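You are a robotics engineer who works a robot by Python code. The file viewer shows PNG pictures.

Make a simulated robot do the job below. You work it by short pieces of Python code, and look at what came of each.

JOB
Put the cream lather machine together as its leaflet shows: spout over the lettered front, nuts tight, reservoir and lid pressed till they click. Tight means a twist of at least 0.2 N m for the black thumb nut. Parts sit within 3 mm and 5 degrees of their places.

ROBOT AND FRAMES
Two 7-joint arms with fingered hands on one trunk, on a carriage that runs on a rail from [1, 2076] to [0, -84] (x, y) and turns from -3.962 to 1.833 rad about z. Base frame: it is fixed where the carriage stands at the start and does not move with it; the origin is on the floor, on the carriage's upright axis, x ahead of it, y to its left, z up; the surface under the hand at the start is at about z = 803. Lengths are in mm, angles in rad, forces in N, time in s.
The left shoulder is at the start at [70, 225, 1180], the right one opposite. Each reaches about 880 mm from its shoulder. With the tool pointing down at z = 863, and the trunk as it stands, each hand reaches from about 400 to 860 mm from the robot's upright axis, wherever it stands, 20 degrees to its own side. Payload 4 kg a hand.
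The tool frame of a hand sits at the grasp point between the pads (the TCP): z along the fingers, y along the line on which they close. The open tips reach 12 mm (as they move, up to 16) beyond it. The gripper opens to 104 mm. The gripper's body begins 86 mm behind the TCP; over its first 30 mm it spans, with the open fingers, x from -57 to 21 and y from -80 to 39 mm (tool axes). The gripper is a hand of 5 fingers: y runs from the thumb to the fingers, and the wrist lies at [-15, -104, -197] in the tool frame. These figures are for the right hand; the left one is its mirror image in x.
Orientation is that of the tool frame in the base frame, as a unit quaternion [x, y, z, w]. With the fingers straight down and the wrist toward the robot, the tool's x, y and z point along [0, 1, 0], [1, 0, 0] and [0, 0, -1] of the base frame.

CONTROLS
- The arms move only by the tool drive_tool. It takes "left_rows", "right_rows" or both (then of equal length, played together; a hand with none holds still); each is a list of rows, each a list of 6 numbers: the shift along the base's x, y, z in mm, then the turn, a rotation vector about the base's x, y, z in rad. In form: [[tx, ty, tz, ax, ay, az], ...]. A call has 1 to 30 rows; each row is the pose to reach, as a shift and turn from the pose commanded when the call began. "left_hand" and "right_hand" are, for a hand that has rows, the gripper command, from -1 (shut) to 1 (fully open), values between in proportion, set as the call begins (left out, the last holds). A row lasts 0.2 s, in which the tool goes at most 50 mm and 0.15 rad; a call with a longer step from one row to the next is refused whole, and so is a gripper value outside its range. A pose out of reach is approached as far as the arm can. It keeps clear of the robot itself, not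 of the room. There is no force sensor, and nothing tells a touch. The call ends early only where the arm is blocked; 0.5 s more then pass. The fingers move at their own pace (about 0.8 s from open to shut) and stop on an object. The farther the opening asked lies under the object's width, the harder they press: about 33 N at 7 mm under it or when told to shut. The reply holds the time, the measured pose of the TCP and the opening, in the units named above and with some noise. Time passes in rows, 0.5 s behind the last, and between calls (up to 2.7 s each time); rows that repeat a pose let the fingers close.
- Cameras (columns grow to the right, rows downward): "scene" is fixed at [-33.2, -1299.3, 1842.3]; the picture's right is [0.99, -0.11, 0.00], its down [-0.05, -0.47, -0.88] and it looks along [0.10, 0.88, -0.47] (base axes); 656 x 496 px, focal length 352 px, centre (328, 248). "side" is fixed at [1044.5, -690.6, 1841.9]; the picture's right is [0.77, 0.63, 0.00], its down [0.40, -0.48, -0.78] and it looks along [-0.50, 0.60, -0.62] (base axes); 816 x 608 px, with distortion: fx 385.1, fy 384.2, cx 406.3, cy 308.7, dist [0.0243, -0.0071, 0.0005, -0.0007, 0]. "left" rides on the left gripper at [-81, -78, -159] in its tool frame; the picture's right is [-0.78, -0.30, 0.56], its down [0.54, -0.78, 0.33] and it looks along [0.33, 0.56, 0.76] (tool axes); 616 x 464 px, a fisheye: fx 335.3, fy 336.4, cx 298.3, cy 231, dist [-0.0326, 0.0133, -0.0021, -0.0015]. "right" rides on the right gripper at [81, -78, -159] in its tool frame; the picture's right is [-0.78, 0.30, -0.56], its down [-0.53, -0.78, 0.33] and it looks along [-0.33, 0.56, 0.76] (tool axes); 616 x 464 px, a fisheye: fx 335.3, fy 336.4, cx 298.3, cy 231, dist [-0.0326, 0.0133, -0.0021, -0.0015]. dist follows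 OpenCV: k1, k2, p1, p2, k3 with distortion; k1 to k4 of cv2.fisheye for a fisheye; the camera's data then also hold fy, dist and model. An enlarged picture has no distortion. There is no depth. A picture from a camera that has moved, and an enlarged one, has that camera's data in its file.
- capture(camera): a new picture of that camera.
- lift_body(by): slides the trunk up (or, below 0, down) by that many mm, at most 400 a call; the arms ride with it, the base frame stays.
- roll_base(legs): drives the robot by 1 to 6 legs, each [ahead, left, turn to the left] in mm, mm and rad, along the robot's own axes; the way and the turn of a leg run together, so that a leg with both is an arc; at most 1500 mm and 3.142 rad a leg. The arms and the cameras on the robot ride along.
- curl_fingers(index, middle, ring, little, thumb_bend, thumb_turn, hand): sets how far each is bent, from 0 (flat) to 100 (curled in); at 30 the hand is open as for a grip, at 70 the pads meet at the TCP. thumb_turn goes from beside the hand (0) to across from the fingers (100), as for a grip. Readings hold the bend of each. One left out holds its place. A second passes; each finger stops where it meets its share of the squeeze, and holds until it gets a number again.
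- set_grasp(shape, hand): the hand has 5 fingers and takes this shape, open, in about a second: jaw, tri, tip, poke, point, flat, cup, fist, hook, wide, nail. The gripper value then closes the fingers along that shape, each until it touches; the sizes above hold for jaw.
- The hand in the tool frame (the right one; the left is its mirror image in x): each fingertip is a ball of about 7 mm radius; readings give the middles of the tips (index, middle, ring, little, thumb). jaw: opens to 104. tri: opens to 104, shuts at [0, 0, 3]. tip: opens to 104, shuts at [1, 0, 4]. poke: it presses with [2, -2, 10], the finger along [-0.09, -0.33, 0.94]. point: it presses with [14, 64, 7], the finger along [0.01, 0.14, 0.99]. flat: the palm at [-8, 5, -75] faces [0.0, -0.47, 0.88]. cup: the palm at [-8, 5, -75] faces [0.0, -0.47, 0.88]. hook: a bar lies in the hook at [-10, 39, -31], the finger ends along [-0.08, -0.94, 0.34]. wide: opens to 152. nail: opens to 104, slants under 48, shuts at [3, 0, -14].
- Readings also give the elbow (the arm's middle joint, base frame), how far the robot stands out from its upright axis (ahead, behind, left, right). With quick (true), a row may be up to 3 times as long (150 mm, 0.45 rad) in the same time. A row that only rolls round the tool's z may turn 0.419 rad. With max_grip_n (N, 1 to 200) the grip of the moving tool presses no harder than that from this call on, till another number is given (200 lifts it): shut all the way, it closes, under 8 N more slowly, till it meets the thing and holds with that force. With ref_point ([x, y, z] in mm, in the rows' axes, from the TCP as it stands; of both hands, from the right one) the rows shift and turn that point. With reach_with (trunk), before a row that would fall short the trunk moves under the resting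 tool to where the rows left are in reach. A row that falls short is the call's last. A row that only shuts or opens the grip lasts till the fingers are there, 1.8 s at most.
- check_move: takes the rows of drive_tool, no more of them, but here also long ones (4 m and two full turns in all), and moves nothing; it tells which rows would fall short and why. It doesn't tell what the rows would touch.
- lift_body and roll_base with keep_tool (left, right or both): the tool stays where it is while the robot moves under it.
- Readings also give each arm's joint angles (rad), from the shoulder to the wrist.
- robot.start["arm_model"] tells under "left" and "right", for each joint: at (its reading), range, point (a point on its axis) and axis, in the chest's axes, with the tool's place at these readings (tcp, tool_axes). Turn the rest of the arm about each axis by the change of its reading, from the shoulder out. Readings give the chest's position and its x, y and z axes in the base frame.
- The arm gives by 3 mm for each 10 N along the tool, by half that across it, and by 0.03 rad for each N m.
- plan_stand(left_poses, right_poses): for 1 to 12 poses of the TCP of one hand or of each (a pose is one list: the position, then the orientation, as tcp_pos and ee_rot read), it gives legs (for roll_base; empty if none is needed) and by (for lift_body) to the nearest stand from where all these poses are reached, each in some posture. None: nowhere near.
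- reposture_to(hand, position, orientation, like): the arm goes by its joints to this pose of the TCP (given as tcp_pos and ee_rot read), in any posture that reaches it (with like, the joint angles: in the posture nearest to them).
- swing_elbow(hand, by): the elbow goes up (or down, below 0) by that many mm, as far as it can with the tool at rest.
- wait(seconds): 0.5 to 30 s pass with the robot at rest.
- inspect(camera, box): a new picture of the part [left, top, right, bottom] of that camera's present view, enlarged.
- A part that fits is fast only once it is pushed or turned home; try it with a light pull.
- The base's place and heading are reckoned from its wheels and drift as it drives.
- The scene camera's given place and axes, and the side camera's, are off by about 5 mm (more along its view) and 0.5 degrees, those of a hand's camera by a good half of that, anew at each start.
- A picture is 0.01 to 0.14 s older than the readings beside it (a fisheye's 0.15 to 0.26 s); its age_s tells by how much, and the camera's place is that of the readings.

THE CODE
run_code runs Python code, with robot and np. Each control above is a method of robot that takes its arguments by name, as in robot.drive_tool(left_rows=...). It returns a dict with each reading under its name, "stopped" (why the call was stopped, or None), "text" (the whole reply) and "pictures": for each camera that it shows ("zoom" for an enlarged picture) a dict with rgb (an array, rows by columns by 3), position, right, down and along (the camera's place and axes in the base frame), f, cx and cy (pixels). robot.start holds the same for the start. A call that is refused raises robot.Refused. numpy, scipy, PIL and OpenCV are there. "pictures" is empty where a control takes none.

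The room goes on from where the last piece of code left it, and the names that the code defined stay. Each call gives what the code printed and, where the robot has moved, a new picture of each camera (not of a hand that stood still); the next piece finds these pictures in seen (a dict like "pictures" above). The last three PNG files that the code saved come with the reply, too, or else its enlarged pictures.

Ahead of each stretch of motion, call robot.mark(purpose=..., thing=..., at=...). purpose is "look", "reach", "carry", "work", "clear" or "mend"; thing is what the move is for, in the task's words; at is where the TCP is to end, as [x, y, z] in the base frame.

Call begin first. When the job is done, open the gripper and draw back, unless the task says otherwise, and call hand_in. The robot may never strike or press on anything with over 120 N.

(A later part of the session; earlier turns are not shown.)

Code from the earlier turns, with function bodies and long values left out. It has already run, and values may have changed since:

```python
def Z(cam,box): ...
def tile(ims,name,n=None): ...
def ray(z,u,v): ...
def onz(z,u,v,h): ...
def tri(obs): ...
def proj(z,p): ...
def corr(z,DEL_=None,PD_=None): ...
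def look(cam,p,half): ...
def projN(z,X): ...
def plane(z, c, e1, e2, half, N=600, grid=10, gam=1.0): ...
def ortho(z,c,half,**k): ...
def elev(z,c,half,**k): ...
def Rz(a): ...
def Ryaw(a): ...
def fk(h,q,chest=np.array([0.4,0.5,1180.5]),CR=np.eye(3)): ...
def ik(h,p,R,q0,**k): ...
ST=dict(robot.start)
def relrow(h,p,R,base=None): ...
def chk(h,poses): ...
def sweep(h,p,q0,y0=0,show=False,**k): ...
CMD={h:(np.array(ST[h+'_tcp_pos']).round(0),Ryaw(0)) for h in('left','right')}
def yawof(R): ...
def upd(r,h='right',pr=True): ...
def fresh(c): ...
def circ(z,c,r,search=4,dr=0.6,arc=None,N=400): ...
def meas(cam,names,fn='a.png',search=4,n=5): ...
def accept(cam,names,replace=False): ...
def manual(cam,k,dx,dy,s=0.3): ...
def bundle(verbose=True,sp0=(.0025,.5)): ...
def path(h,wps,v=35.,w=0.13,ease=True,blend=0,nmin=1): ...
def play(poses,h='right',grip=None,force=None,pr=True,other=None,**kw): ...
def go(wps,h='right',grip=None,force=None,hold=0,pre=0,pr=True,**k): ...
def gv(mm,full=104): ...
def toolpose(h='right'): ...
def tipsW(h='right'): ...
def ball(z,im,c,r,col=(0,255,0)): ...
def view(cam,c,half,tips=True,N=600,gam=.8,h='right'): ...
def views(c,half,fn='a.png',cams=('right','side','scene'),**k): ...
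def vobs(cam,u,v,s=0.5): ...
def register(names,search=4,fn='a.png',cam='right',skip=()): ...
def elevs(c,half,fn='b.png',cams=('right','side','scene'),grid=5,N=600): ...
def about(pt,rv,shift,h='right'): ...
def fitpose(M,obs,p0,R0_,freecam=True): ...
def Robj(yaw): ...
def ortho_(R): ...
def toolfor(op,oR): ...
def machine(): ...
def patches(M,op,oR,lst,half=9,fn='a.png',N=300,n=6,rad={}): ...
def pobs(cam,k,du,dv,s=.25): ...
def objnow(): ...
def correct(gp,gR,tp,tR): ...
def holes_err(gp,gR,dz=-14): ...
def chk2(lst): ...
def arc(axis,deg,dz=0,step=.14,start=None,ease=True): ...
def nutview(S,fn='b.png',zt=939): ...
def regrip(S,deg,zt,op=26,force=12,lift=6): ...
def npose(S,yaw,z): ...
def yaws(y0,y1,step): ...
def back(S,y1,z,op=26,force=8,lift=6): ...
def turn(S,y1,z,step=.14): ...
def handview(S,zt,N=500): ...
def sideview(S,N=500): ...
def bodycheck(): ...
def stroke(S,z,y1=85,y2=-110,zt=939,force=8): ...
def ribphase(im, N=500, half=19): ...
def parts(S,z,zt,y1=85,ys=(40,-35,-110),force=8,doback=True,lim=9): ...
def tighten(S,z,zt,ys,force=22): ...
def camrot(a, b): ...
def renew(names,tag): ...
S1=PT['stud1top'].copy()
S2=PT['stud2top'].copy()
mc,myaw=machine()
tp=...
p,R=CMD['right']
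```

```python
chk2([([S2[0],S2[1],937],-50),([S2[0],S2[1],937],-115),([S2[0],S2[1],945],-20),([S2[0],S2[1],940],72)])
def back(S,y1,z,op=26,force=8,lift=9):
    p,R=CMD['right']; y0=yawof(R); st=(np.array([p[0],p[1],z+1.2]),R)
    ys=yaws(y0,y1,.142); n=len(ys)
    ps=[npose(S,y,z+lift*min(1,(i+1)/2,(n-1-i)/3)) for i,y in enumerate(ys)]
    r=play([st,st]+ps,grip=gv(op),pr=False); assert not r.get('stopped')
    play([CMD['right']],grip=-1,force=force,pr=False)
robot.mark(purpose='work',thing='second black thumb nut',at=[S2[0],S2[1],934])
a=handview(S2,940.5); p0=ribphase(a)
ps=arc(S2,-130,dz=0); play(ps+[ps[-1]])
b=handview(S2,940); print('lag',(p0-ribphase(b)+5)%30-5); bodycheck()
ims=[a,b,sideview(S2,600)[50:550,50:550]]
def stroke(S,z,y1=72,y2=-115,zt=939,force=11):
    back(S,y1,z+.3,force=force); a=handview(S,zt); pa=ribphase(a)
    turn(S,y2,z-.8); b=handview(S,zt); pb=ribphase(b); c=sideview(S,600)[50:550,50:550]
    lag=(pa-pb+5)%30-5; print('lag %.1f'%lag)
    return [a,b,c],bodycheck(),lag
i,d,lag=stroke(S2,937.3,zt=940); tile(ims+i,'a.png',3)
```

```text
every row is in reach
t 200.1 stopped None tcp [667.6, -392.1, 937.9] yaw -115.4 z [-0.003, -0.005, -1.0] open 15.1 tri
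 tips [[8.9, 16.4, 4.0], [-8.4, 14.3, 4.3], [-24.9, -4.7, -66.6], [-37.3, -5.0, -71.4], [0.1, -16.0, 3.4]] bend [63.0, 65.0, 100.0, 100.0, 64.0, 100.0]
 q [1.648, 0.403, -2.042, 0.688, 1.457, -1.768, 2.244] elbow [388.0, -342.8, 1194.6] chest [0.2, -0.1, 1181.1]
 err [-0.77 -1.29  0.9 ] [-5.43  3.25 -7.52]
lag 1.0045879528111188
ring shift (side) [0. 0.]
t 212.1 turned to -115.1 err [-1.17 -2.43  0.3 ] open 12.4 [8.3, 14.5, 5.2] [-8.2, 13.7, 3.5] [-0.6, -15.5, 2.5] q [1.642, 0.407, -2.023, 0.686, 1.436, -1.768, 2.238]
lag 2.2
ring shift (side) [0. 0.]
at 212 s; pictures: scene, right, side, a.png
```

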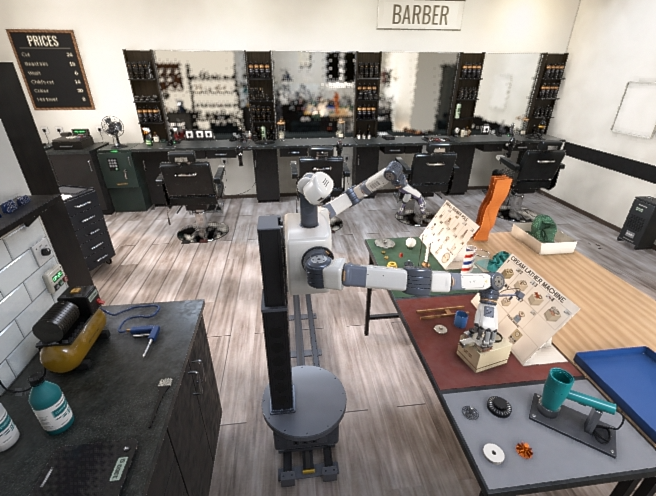

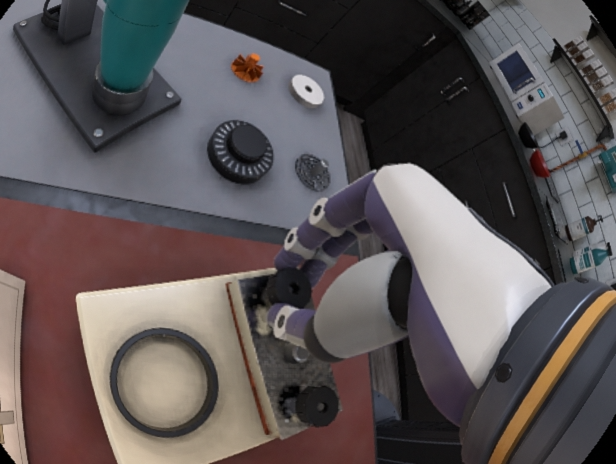

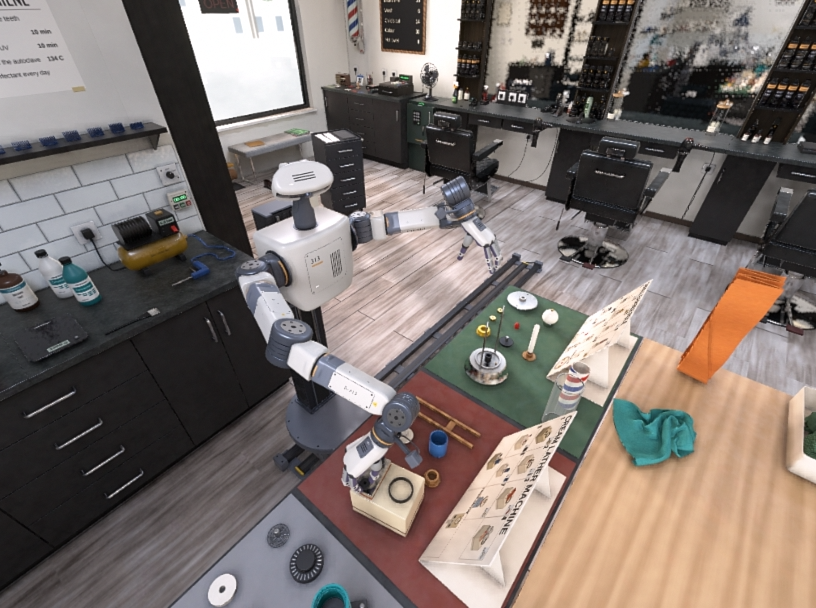

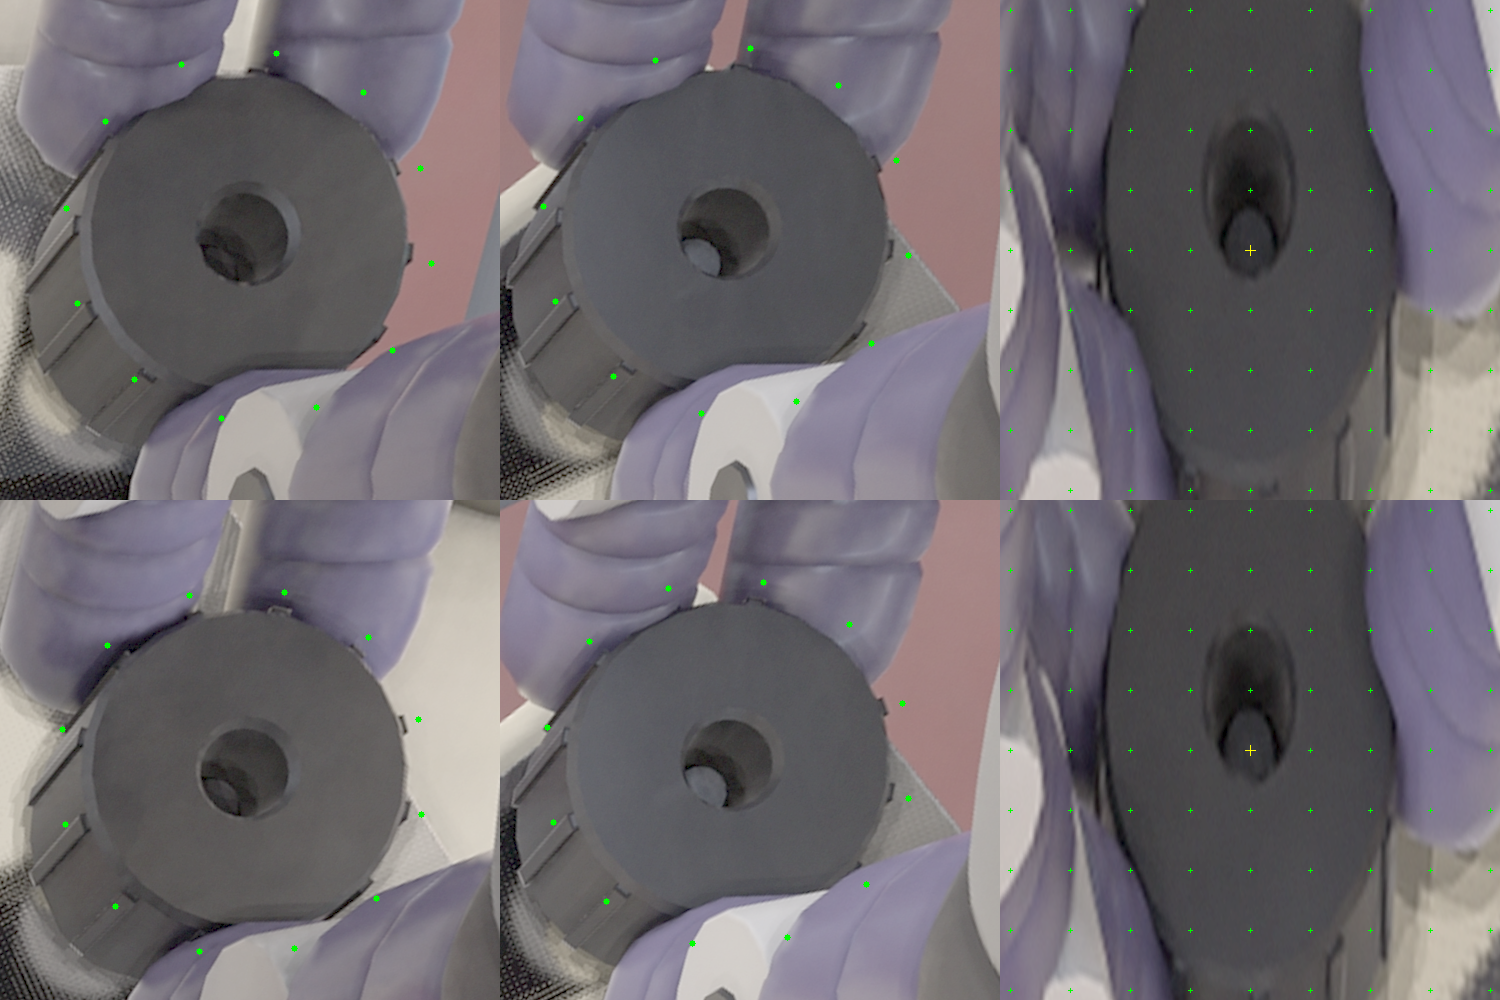

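```python
tot=314; ims=[]
for k in range(5):
    zt=940.6-tot/360
    i,d,lag=stroke(S2,zt-2.6,zt=zt-.3); ims+=i[1:]; tot+=187-lag
    if d>1 or lag>12 or lag<-3: break
print(tot); tile(ims,'a.png',4)
```

```text
t 224.2 turned to -115.4 err [ 0.23 -0.83  1.17] open 16.9 [9.0, 14.8, 4.1] [-7.9, 15.5, 3.5] [-0.1, -15.9, 2.5] q [1.632, 0.408, -1.995, 0.681, 1.417, -1.775, 2.234]
lag 0.9
ring shift (side) [0. 0.]
t 236.5 turned to -115.0 err [-1.67  0.47 -0.51] open 17.3 [8.4, 15.6, 4.9] [-8.8, 14.7, 4.2] [-0.5, -15.5, 3.2] q [1.655, 0.405, -2.063, 0.689, 1.477, -1.751, 2.238]
lag 5.7
ring shift (side) [0. 0.]
t 248.4 turned to -115.2 err [-0.57 -0.53  0.49] open 17.5 [8.8, 15.3, 3.4] [-7.6, 16.2, 4.2] [0.3, -15.8, 1.7] q [1.635, 0.407, -2.005, 0.681, 1.424, -1.775, 2.234]
lag 7.1
ring shift (side) [0. 0.]
t 260.0 turned to -115.1 err [ 0.33 -0.23  0.99] open 17.3 [8.6, 14.9, 4.4] [-8.0, 15.3, 4.3] [-0.9, -15.7, 3.4] q [1.623, 0.412, -1.981, 0.686, 1.398, -1.775, 2.238]
lag 12.8
ring shift (side) [0. 0.]
1035.6049335342736
at 260 s; pictures: scene, right, side, a.png
```

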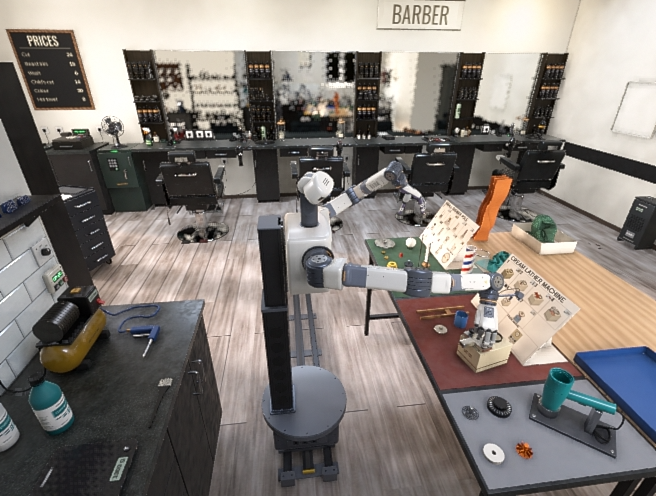

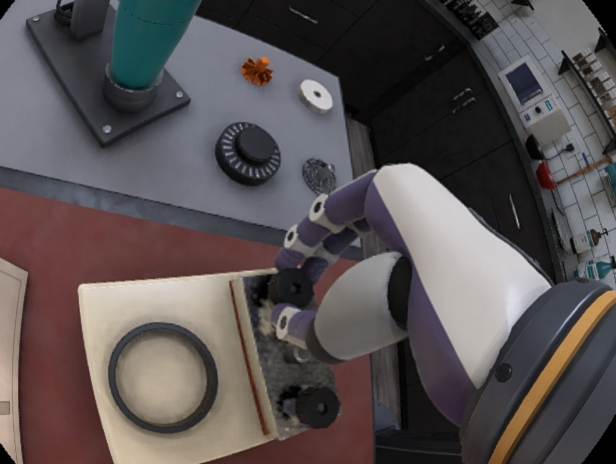

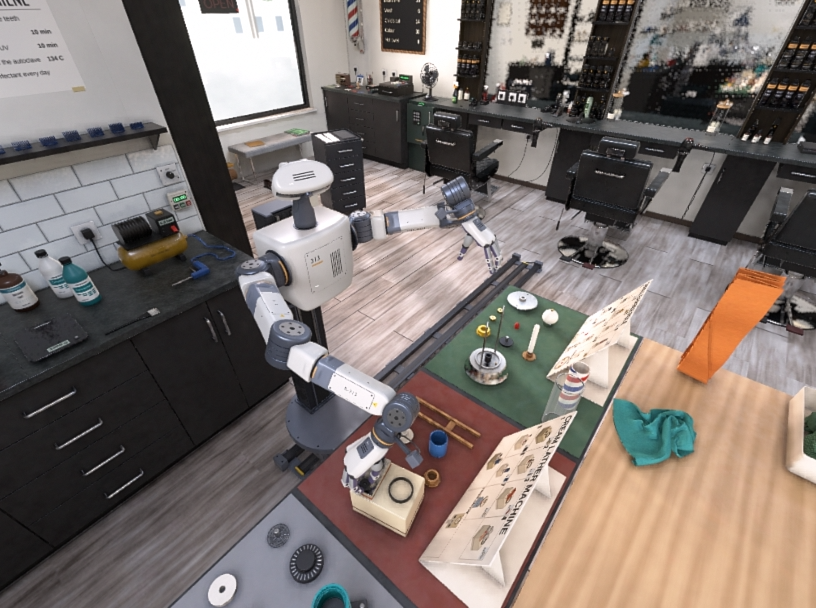

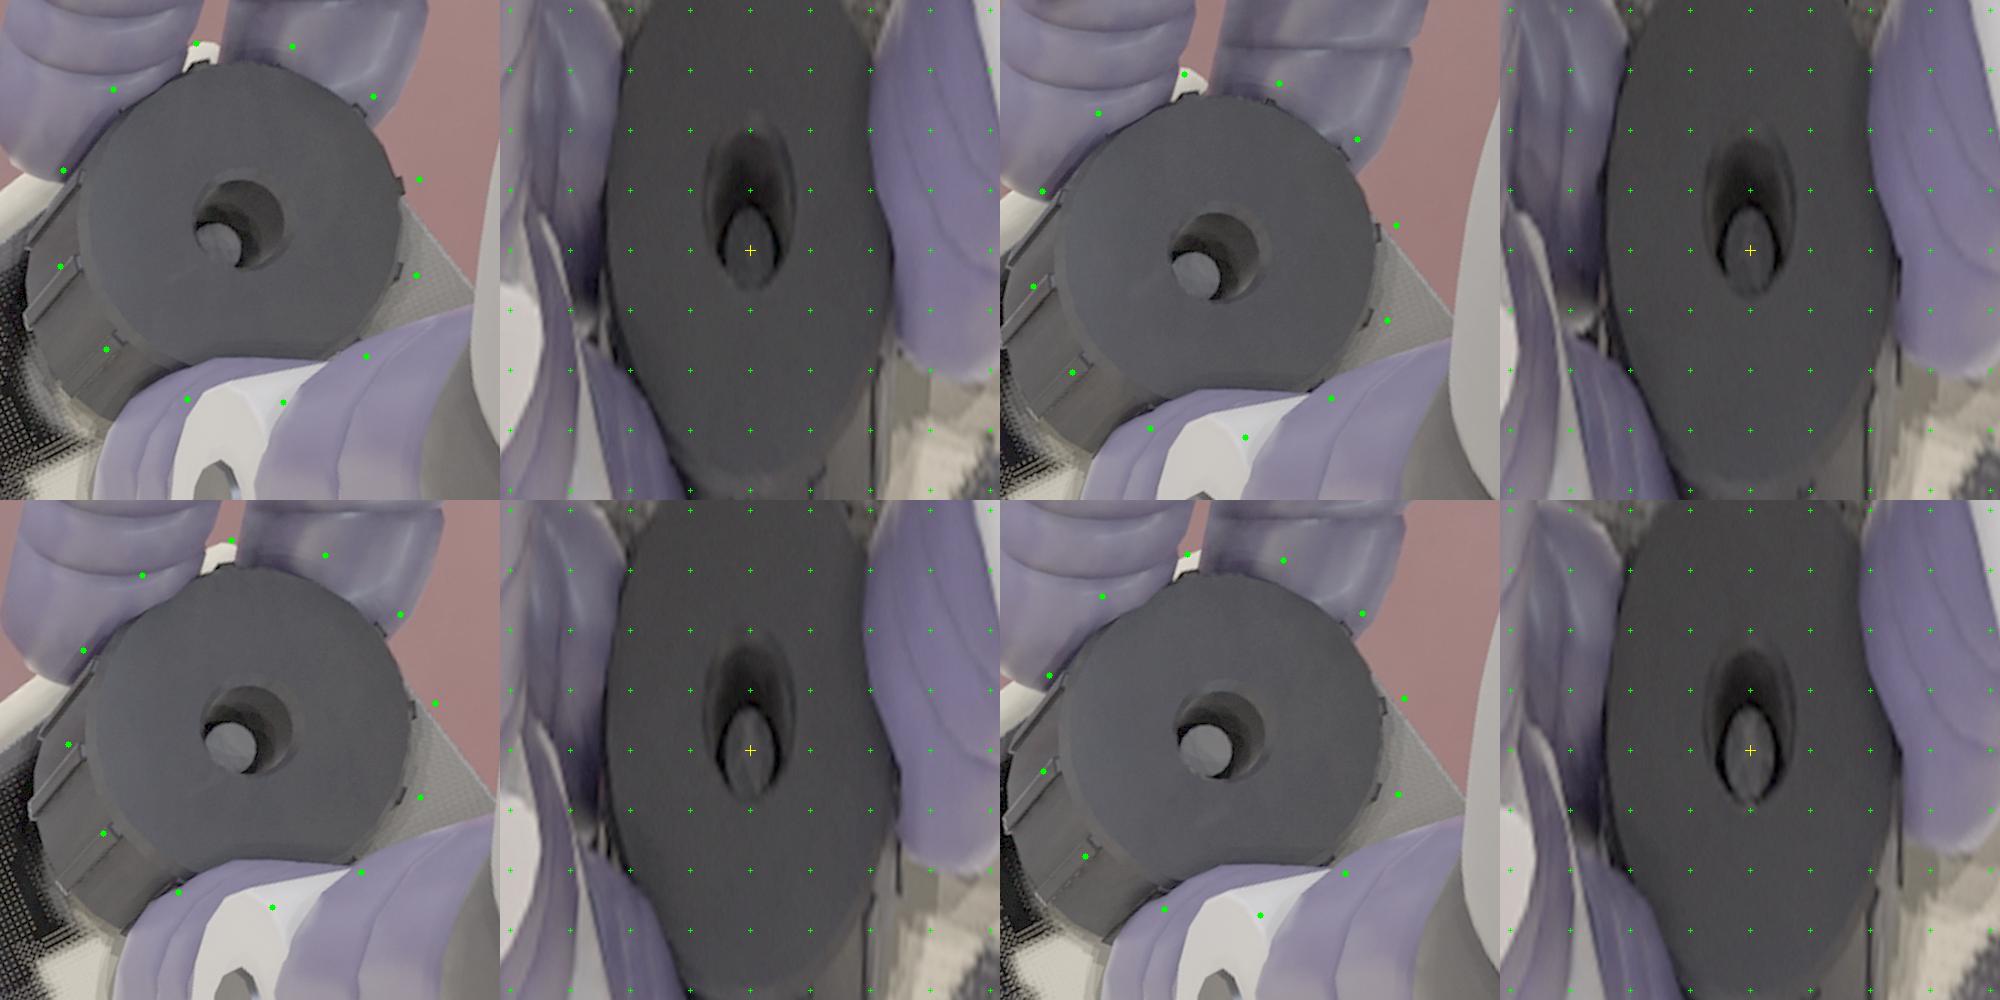

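```python
ims=[]
for k in range(2):
    zt=940.6-tot/360
    i,d,lag=stroke(S2,zt-2.4,zt=zt-.3); ims+=i; tot+=187-lag
    if d>1 or lag>18 or lag<-3: break
print(tot); tile(ims,'a.png',3)
```

```text
t 272.8 turned to -115.3 err [-0.47 -1.53 -0.42] open 16.3 [8.9, 14.3, 4.2] [-9.2, 15.0, 2.5] [-0.2, -17.0, 3.0] q [1.649, 0.407, -2.049, 0.684, 1.466, -1.756, 2.239]
lag 7.1
ring shift (side) [0. 0.]
t 284.9 turned to -115.3 err [0.03 0.57 0.08] open 18.7 [8.4, 14.3, 2.6] [-9.0, 14.8, 3.0] [-0.1, -16.0, 1.9] q [1.63, 0.407, -2.009, 0.682, 1.422, -1.768, 2.244]
lag 9.1
ring shift (side) [0.05 0.  ]
1393.4076211985964
at 285 s; pictures: scene, side, a.png
```

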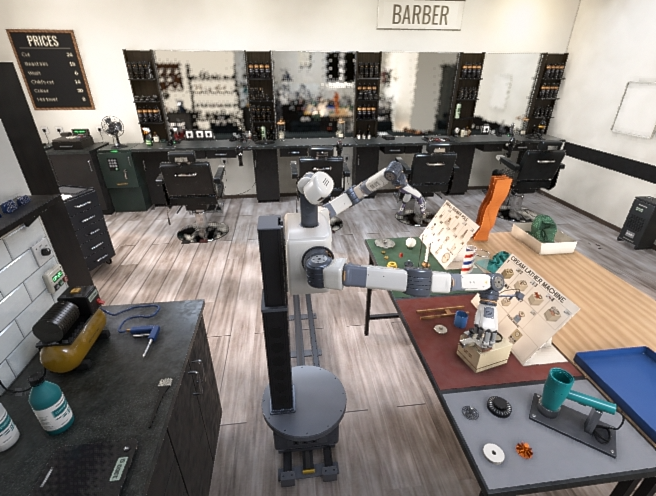

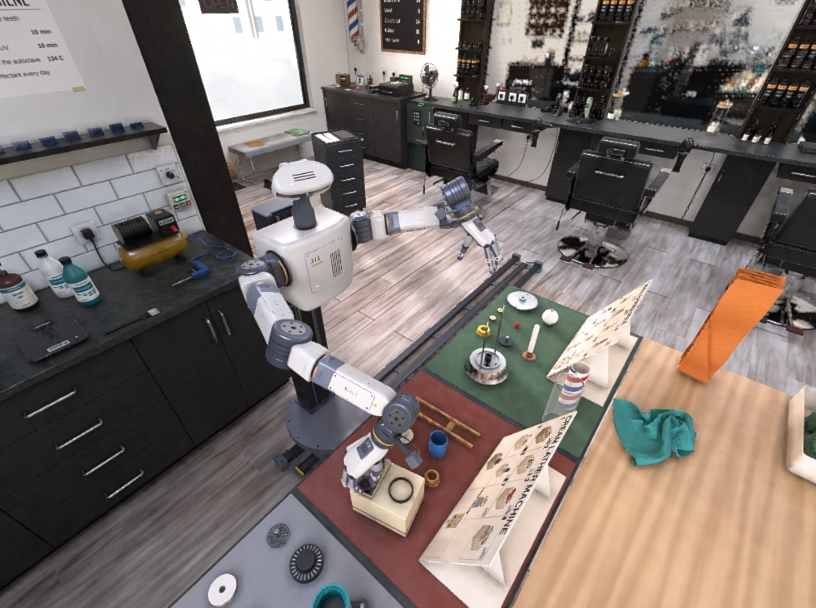

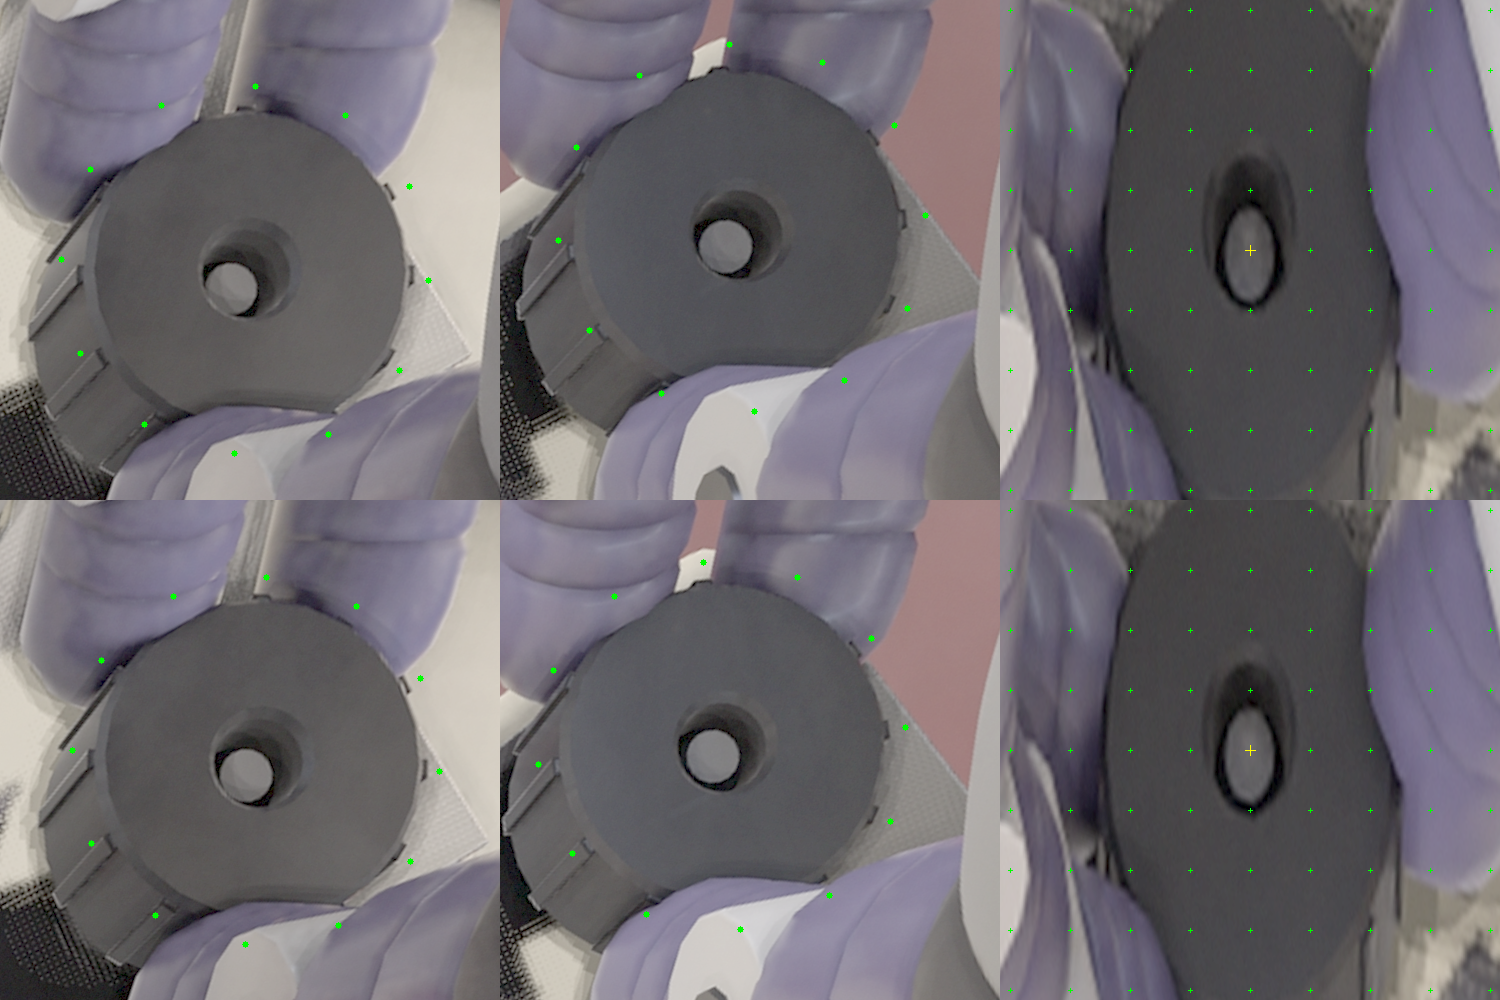

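```python
back(S2,72,933.4,force=20)
ims=[handview(S2,936.5)]; ph=[ribphase(ims[0])]; y0=72
for y in(27,2,-20,-40,-60,-80,-100):
    turn(S2,y,933.0,step=.12); ims.append(handview(S2,936.4)); ph.append(ribphase(ims[-1])); d=bodycheck()
    lag=(ph[-2]-ph[-1]+3)%30-3; print('  lag %.1f of %.1f'%(lag,y0-y),'twist %.2f deg'%(yawof(toolpose()[1])-y))
    if d>1 or lag>.7*min(20,y0-y): break
    y0=y
tile(ims,'a.png',4)
```

```text
t 294.0 turned to 26.9 err [ 0.02 -0.19 -0.1 ] open 14.4 [8.4, 14.0, 4.3] [-9.4, 14.5, 4.1] [0.0, -15.9, 1.8] q [1.655, 0.998, -1.881, 1.225, 1.932, -0.745, -0.386]
ring shift (side) [0.05 0.  ]
  lag 3.1 of 45.0 twist -0.09 deg
t 297.9 turned to 1.8 err [-0.38  0.07 -0.5 ] open 13.2 [8.3, 12.8, 4.4] [-8.4, 15.3, 4.4] [-1.0, -16.0, 1.5] q [1.834, 0.984, -2.129, 1.405, 1.47, -0.665, 0.503]
ring shift (side) [0.05 0.  ]
  lag 6.0 of 25.0 twist -0.22 deg
t 299.1 turned to -20.0 err [-0.26 -0.26 -0.5 ] open 12.5 [8.3, 12.8, 4.4] [-8.4, 15.3, 4.4] [-0.9, -16.1, 2.8] q [1.813, 0.941, -2.096, 1.463, 1.152, -0.873, 1.107]
ring shift (side) [ 0.05 -0.05]
  lag -0.2 of 22.0 twist 0.05 deg
t 300.4 turned to -40.2 err [-0.36 -0.47 -0.5 ] open 12.4 [8.3, 12.8, 4.4] [-8.4, 15.3, 4.4] [-0.9, -16.1, 2.8] q [1.792, 0.857, -2.077, 1.438, 1.082, -1.11, 1.482]
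ring shift (side) [ 0.05 -0.05]
  lag 0.8 of 20.0 twist -0.20 deg
t 301.8 turned to -59.7 err [ 1.25 -1.76  0.4 ] open 12.8 [8.3, 12.8, 4.4] [-7.6, 14.9, 4.3] [-1.0, -15.2, 2.8] q [1.78, 0.749, -2.082, 1.34, 1.141, -1.312, 1.756]
ring shift (side) [ 0.05 -0.05]
  lag 4.5 of 20.0 twist 0.27 deg
t 303.2 turned to -79.7 err [ 2.03 -0.   -1.5 ] open 13.3 [8.3, 12.8, 4.4] [-8.9, 14.7, 3.6] [-2.3, -15.3, 1.7] q [1.735, 0.634, -2.059, 1.173, 1.232, -1.491, 1.977]
ring shift (side) [ 0.05 -0.05]
  lag 5.5 of 20.0 twist 0.33 deg
t 304.5 turned to -99.5 err [ 0.61 -0.8  -1.2 ] open 13.3 [8.3, 12.8, 4.4] [-9.6, 15.2, 3.0] [-2.3, -15.2, 3.3] q [1.67, 0.518, -2.007, 0.932, 1.325, -1.656, 2.14]
ring shift (side) [ 0.   -0.05]
  lag 4.0 of 20.0 twist 0.48 deg
at 304 s; pictures: scene, right, side, a.png
```

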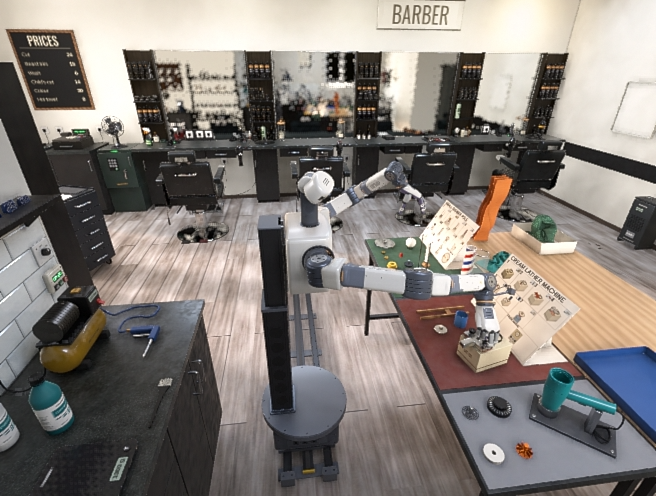

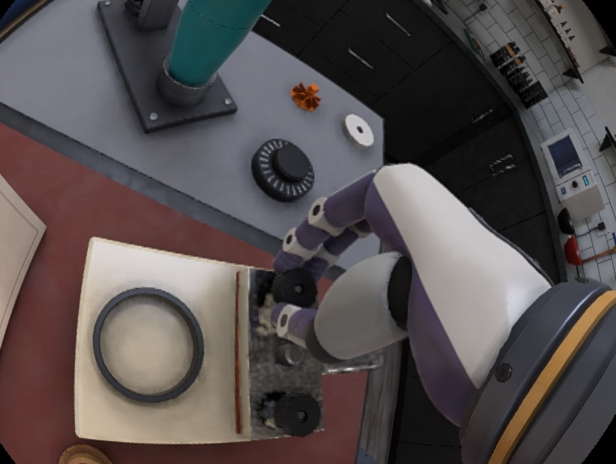

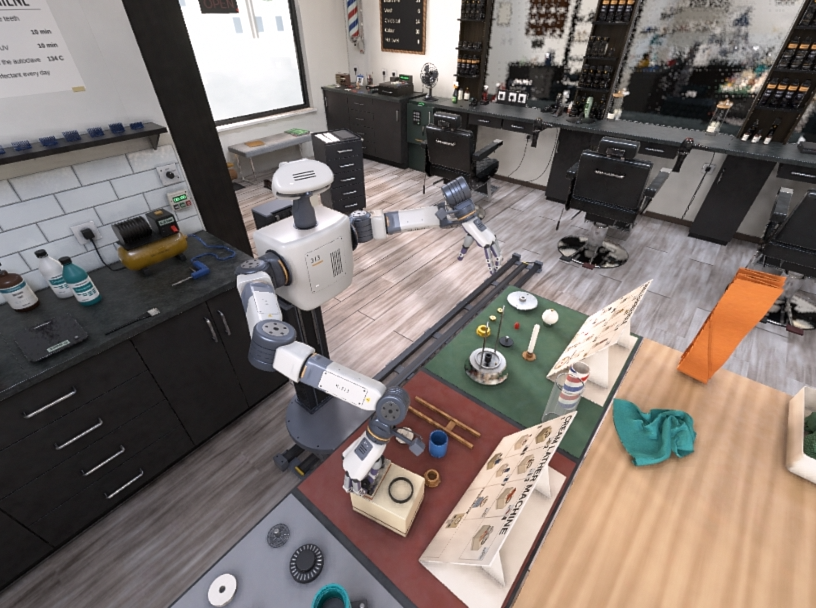

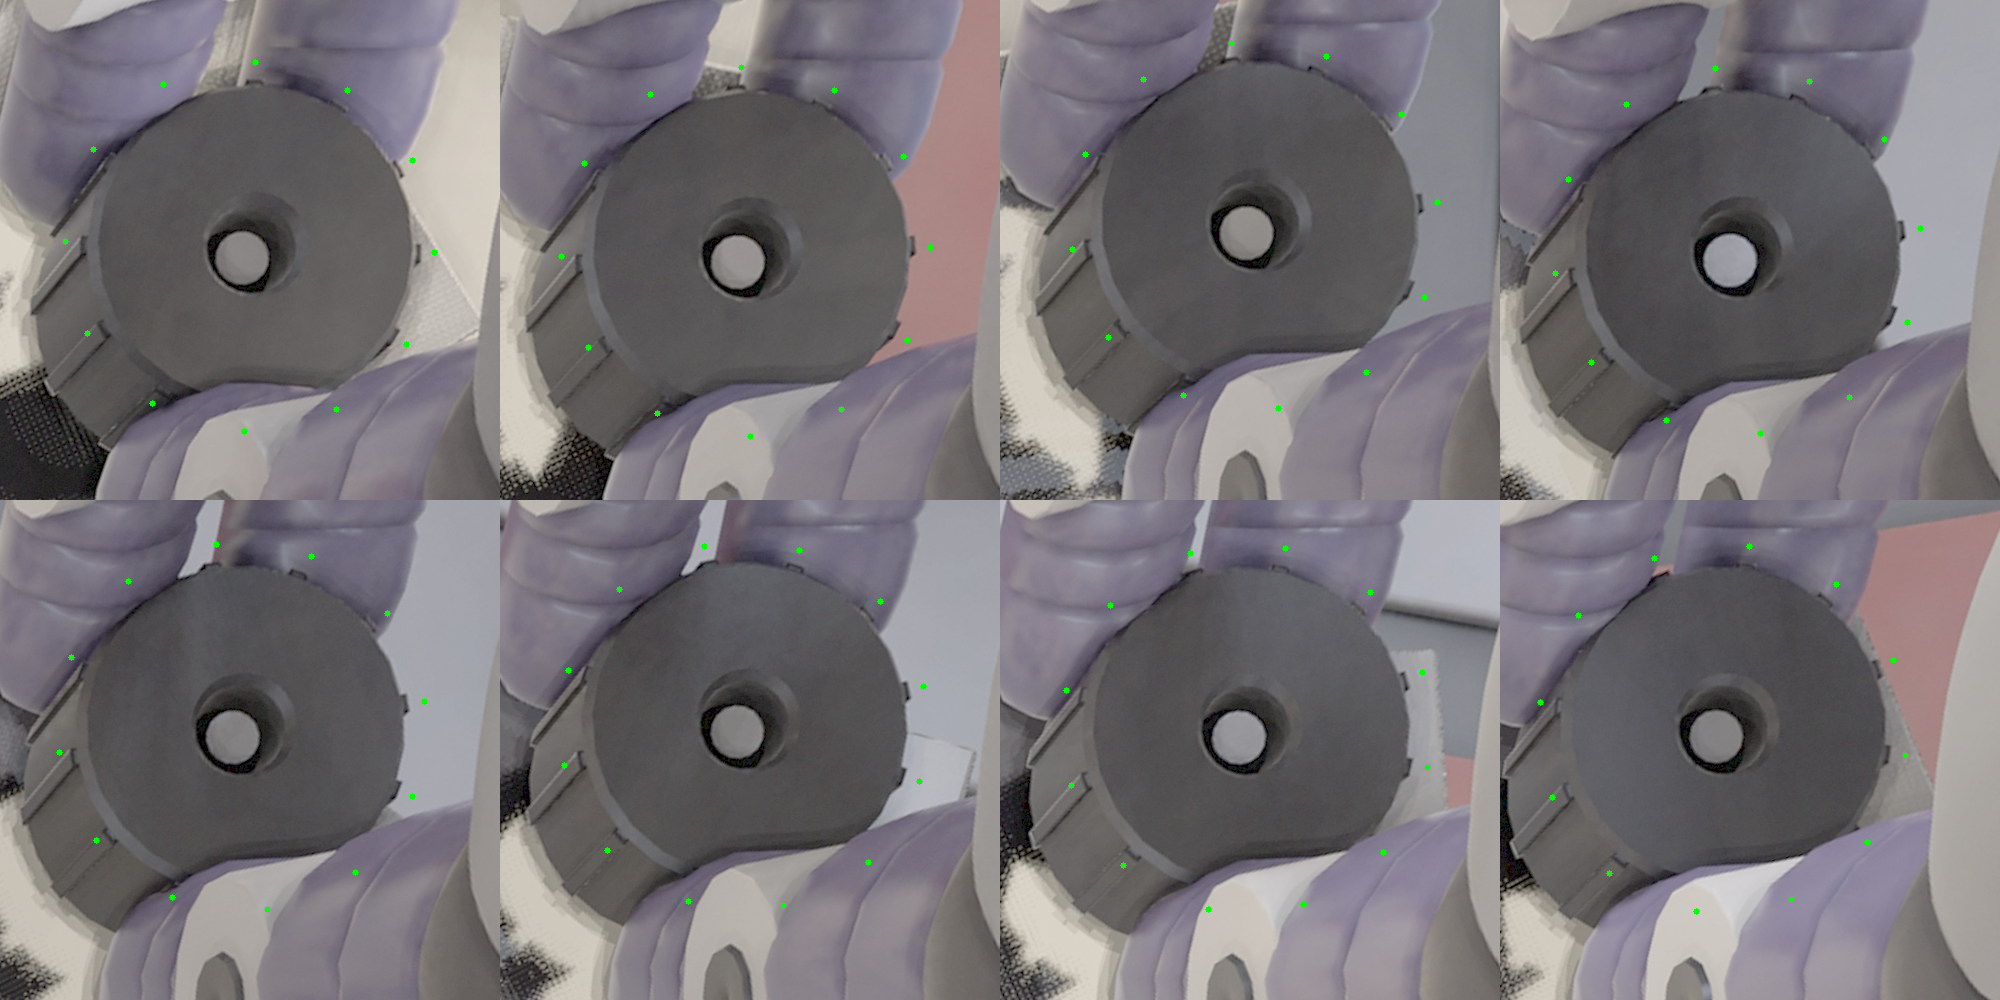

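```python
ims=[ims[-1]]
turn(S2,-118,933.0,step=.1); ims.append(handview(S2,936.4)); ph.append(ribphase(ims[-1])); d=bodycheck()
print('  lag %.1f of 18'%((ph[-2]-ph[-1]+3)%30-3),'twist %.2f deg'%(yawof(toolpose()[1])+118))
ims.append(sideview(S2,600)[50:550,50:550])
tile(ims,'a.png',3)
```

```text
t 305.6 turned to -118.2 err [ 0.88 -7.09 -0.9 ] open 8.1 [8.7, 8.1, 3.7] [-8.9, 10.1, 3.0] [12.7, 1.9, -2.9] q [1.599, 0.387, -1.958, 0.602, 1.391, -1.791, 2.236]
ring shift (side) [-0.1  0.1]
  lag -3.0 of 18 twist -0.24 deg
at 306 s; pictures: scene, right, side, a.png
```

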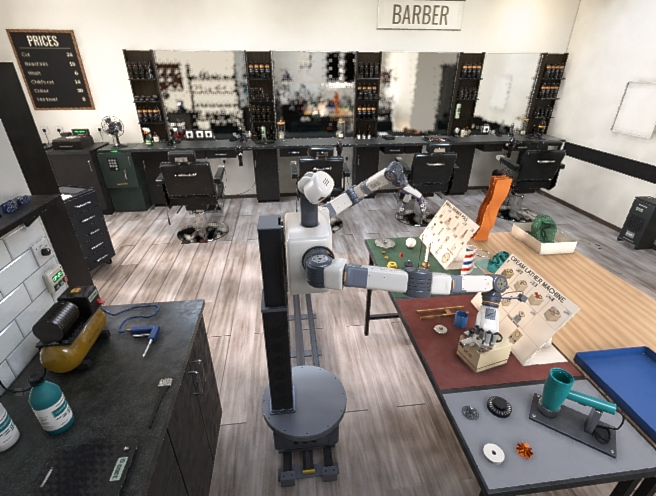

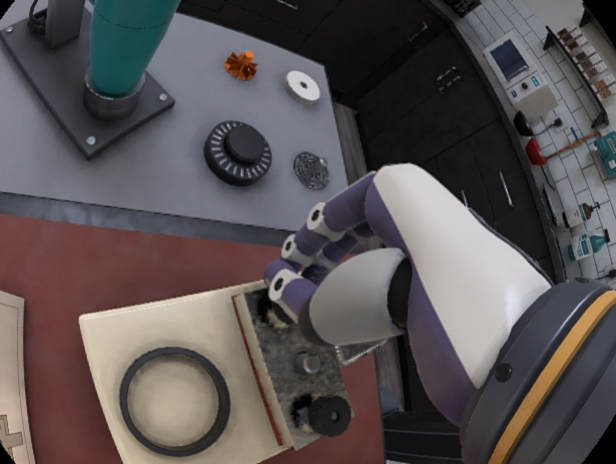

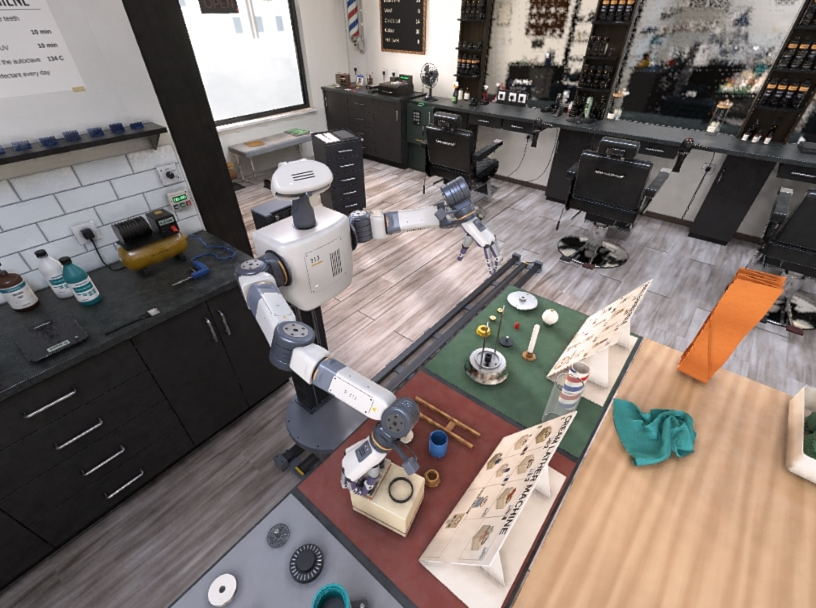

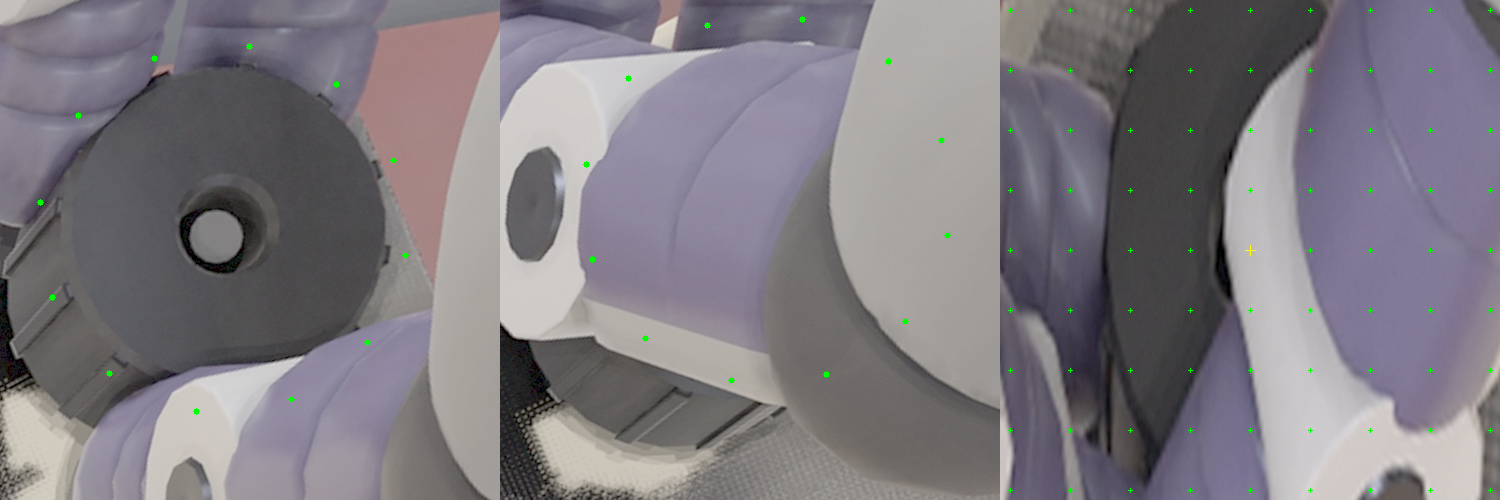

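```python
robot.mark(purpose='mend',thing='second black thumb nut',at=[S2[0],S2[1],933])
p,R=CMD['right']
st=(p+[0,0,2],R)
ys=yaws(-118,-5,.142); n=len(ys)
ps=[npose(S2,y,933.2+10*min(1,(i+2)/3,(n-1-i)/3)) for i,y in enumerate(ys)]
play([st,st,st]+ps+[ps[-1]],grip=gv(26),force=18)
a=handview(S2,936.4);print(ribphase(a));bodycheck()
tile([a,elev(look('scene',S2,32),S2,25,N=600,grid=5,gam=.6)[50:550,50:550],elev(look('scene',S1,32),S1,25,N=600,grid=5,gam=.6)[50:550,50:550]],'a.png',3)
views(mc+[0,0,-5],55,'b.png')
```

```text
t 309.9 stopped None tcp [670.2, -385.1, 944.8] yaw -4.8 z [0.012, 0.011, -1.0] open 26.4 tri
 tips [[9.1, 20.0, 4.8], [-9.1, 20.7, 3.9], [-25.0, -6.7, -54.6], [-36.0, -7.9, -61.9], [-0.7, -17.0, 2.1]] bend [60.0, 60.0, 95.0, 96.0, 61.0, 100.0]
 q [1.813, 0.979, -2.072, 1.435, 1.335, -0.737, 0.716] elbow [271.9, -499.2, 1219.3] chest [-1.8, 4.1, 1180.6]
 err [ 2.68  8.33 11.6 ] [ 10.81 -11.8    3.8 ]
0.6248925243746997
ring shift (side) [-3.45 -4.3 ]
at 311 s; pictures: scene, right, left, side, a.png, b.png
```

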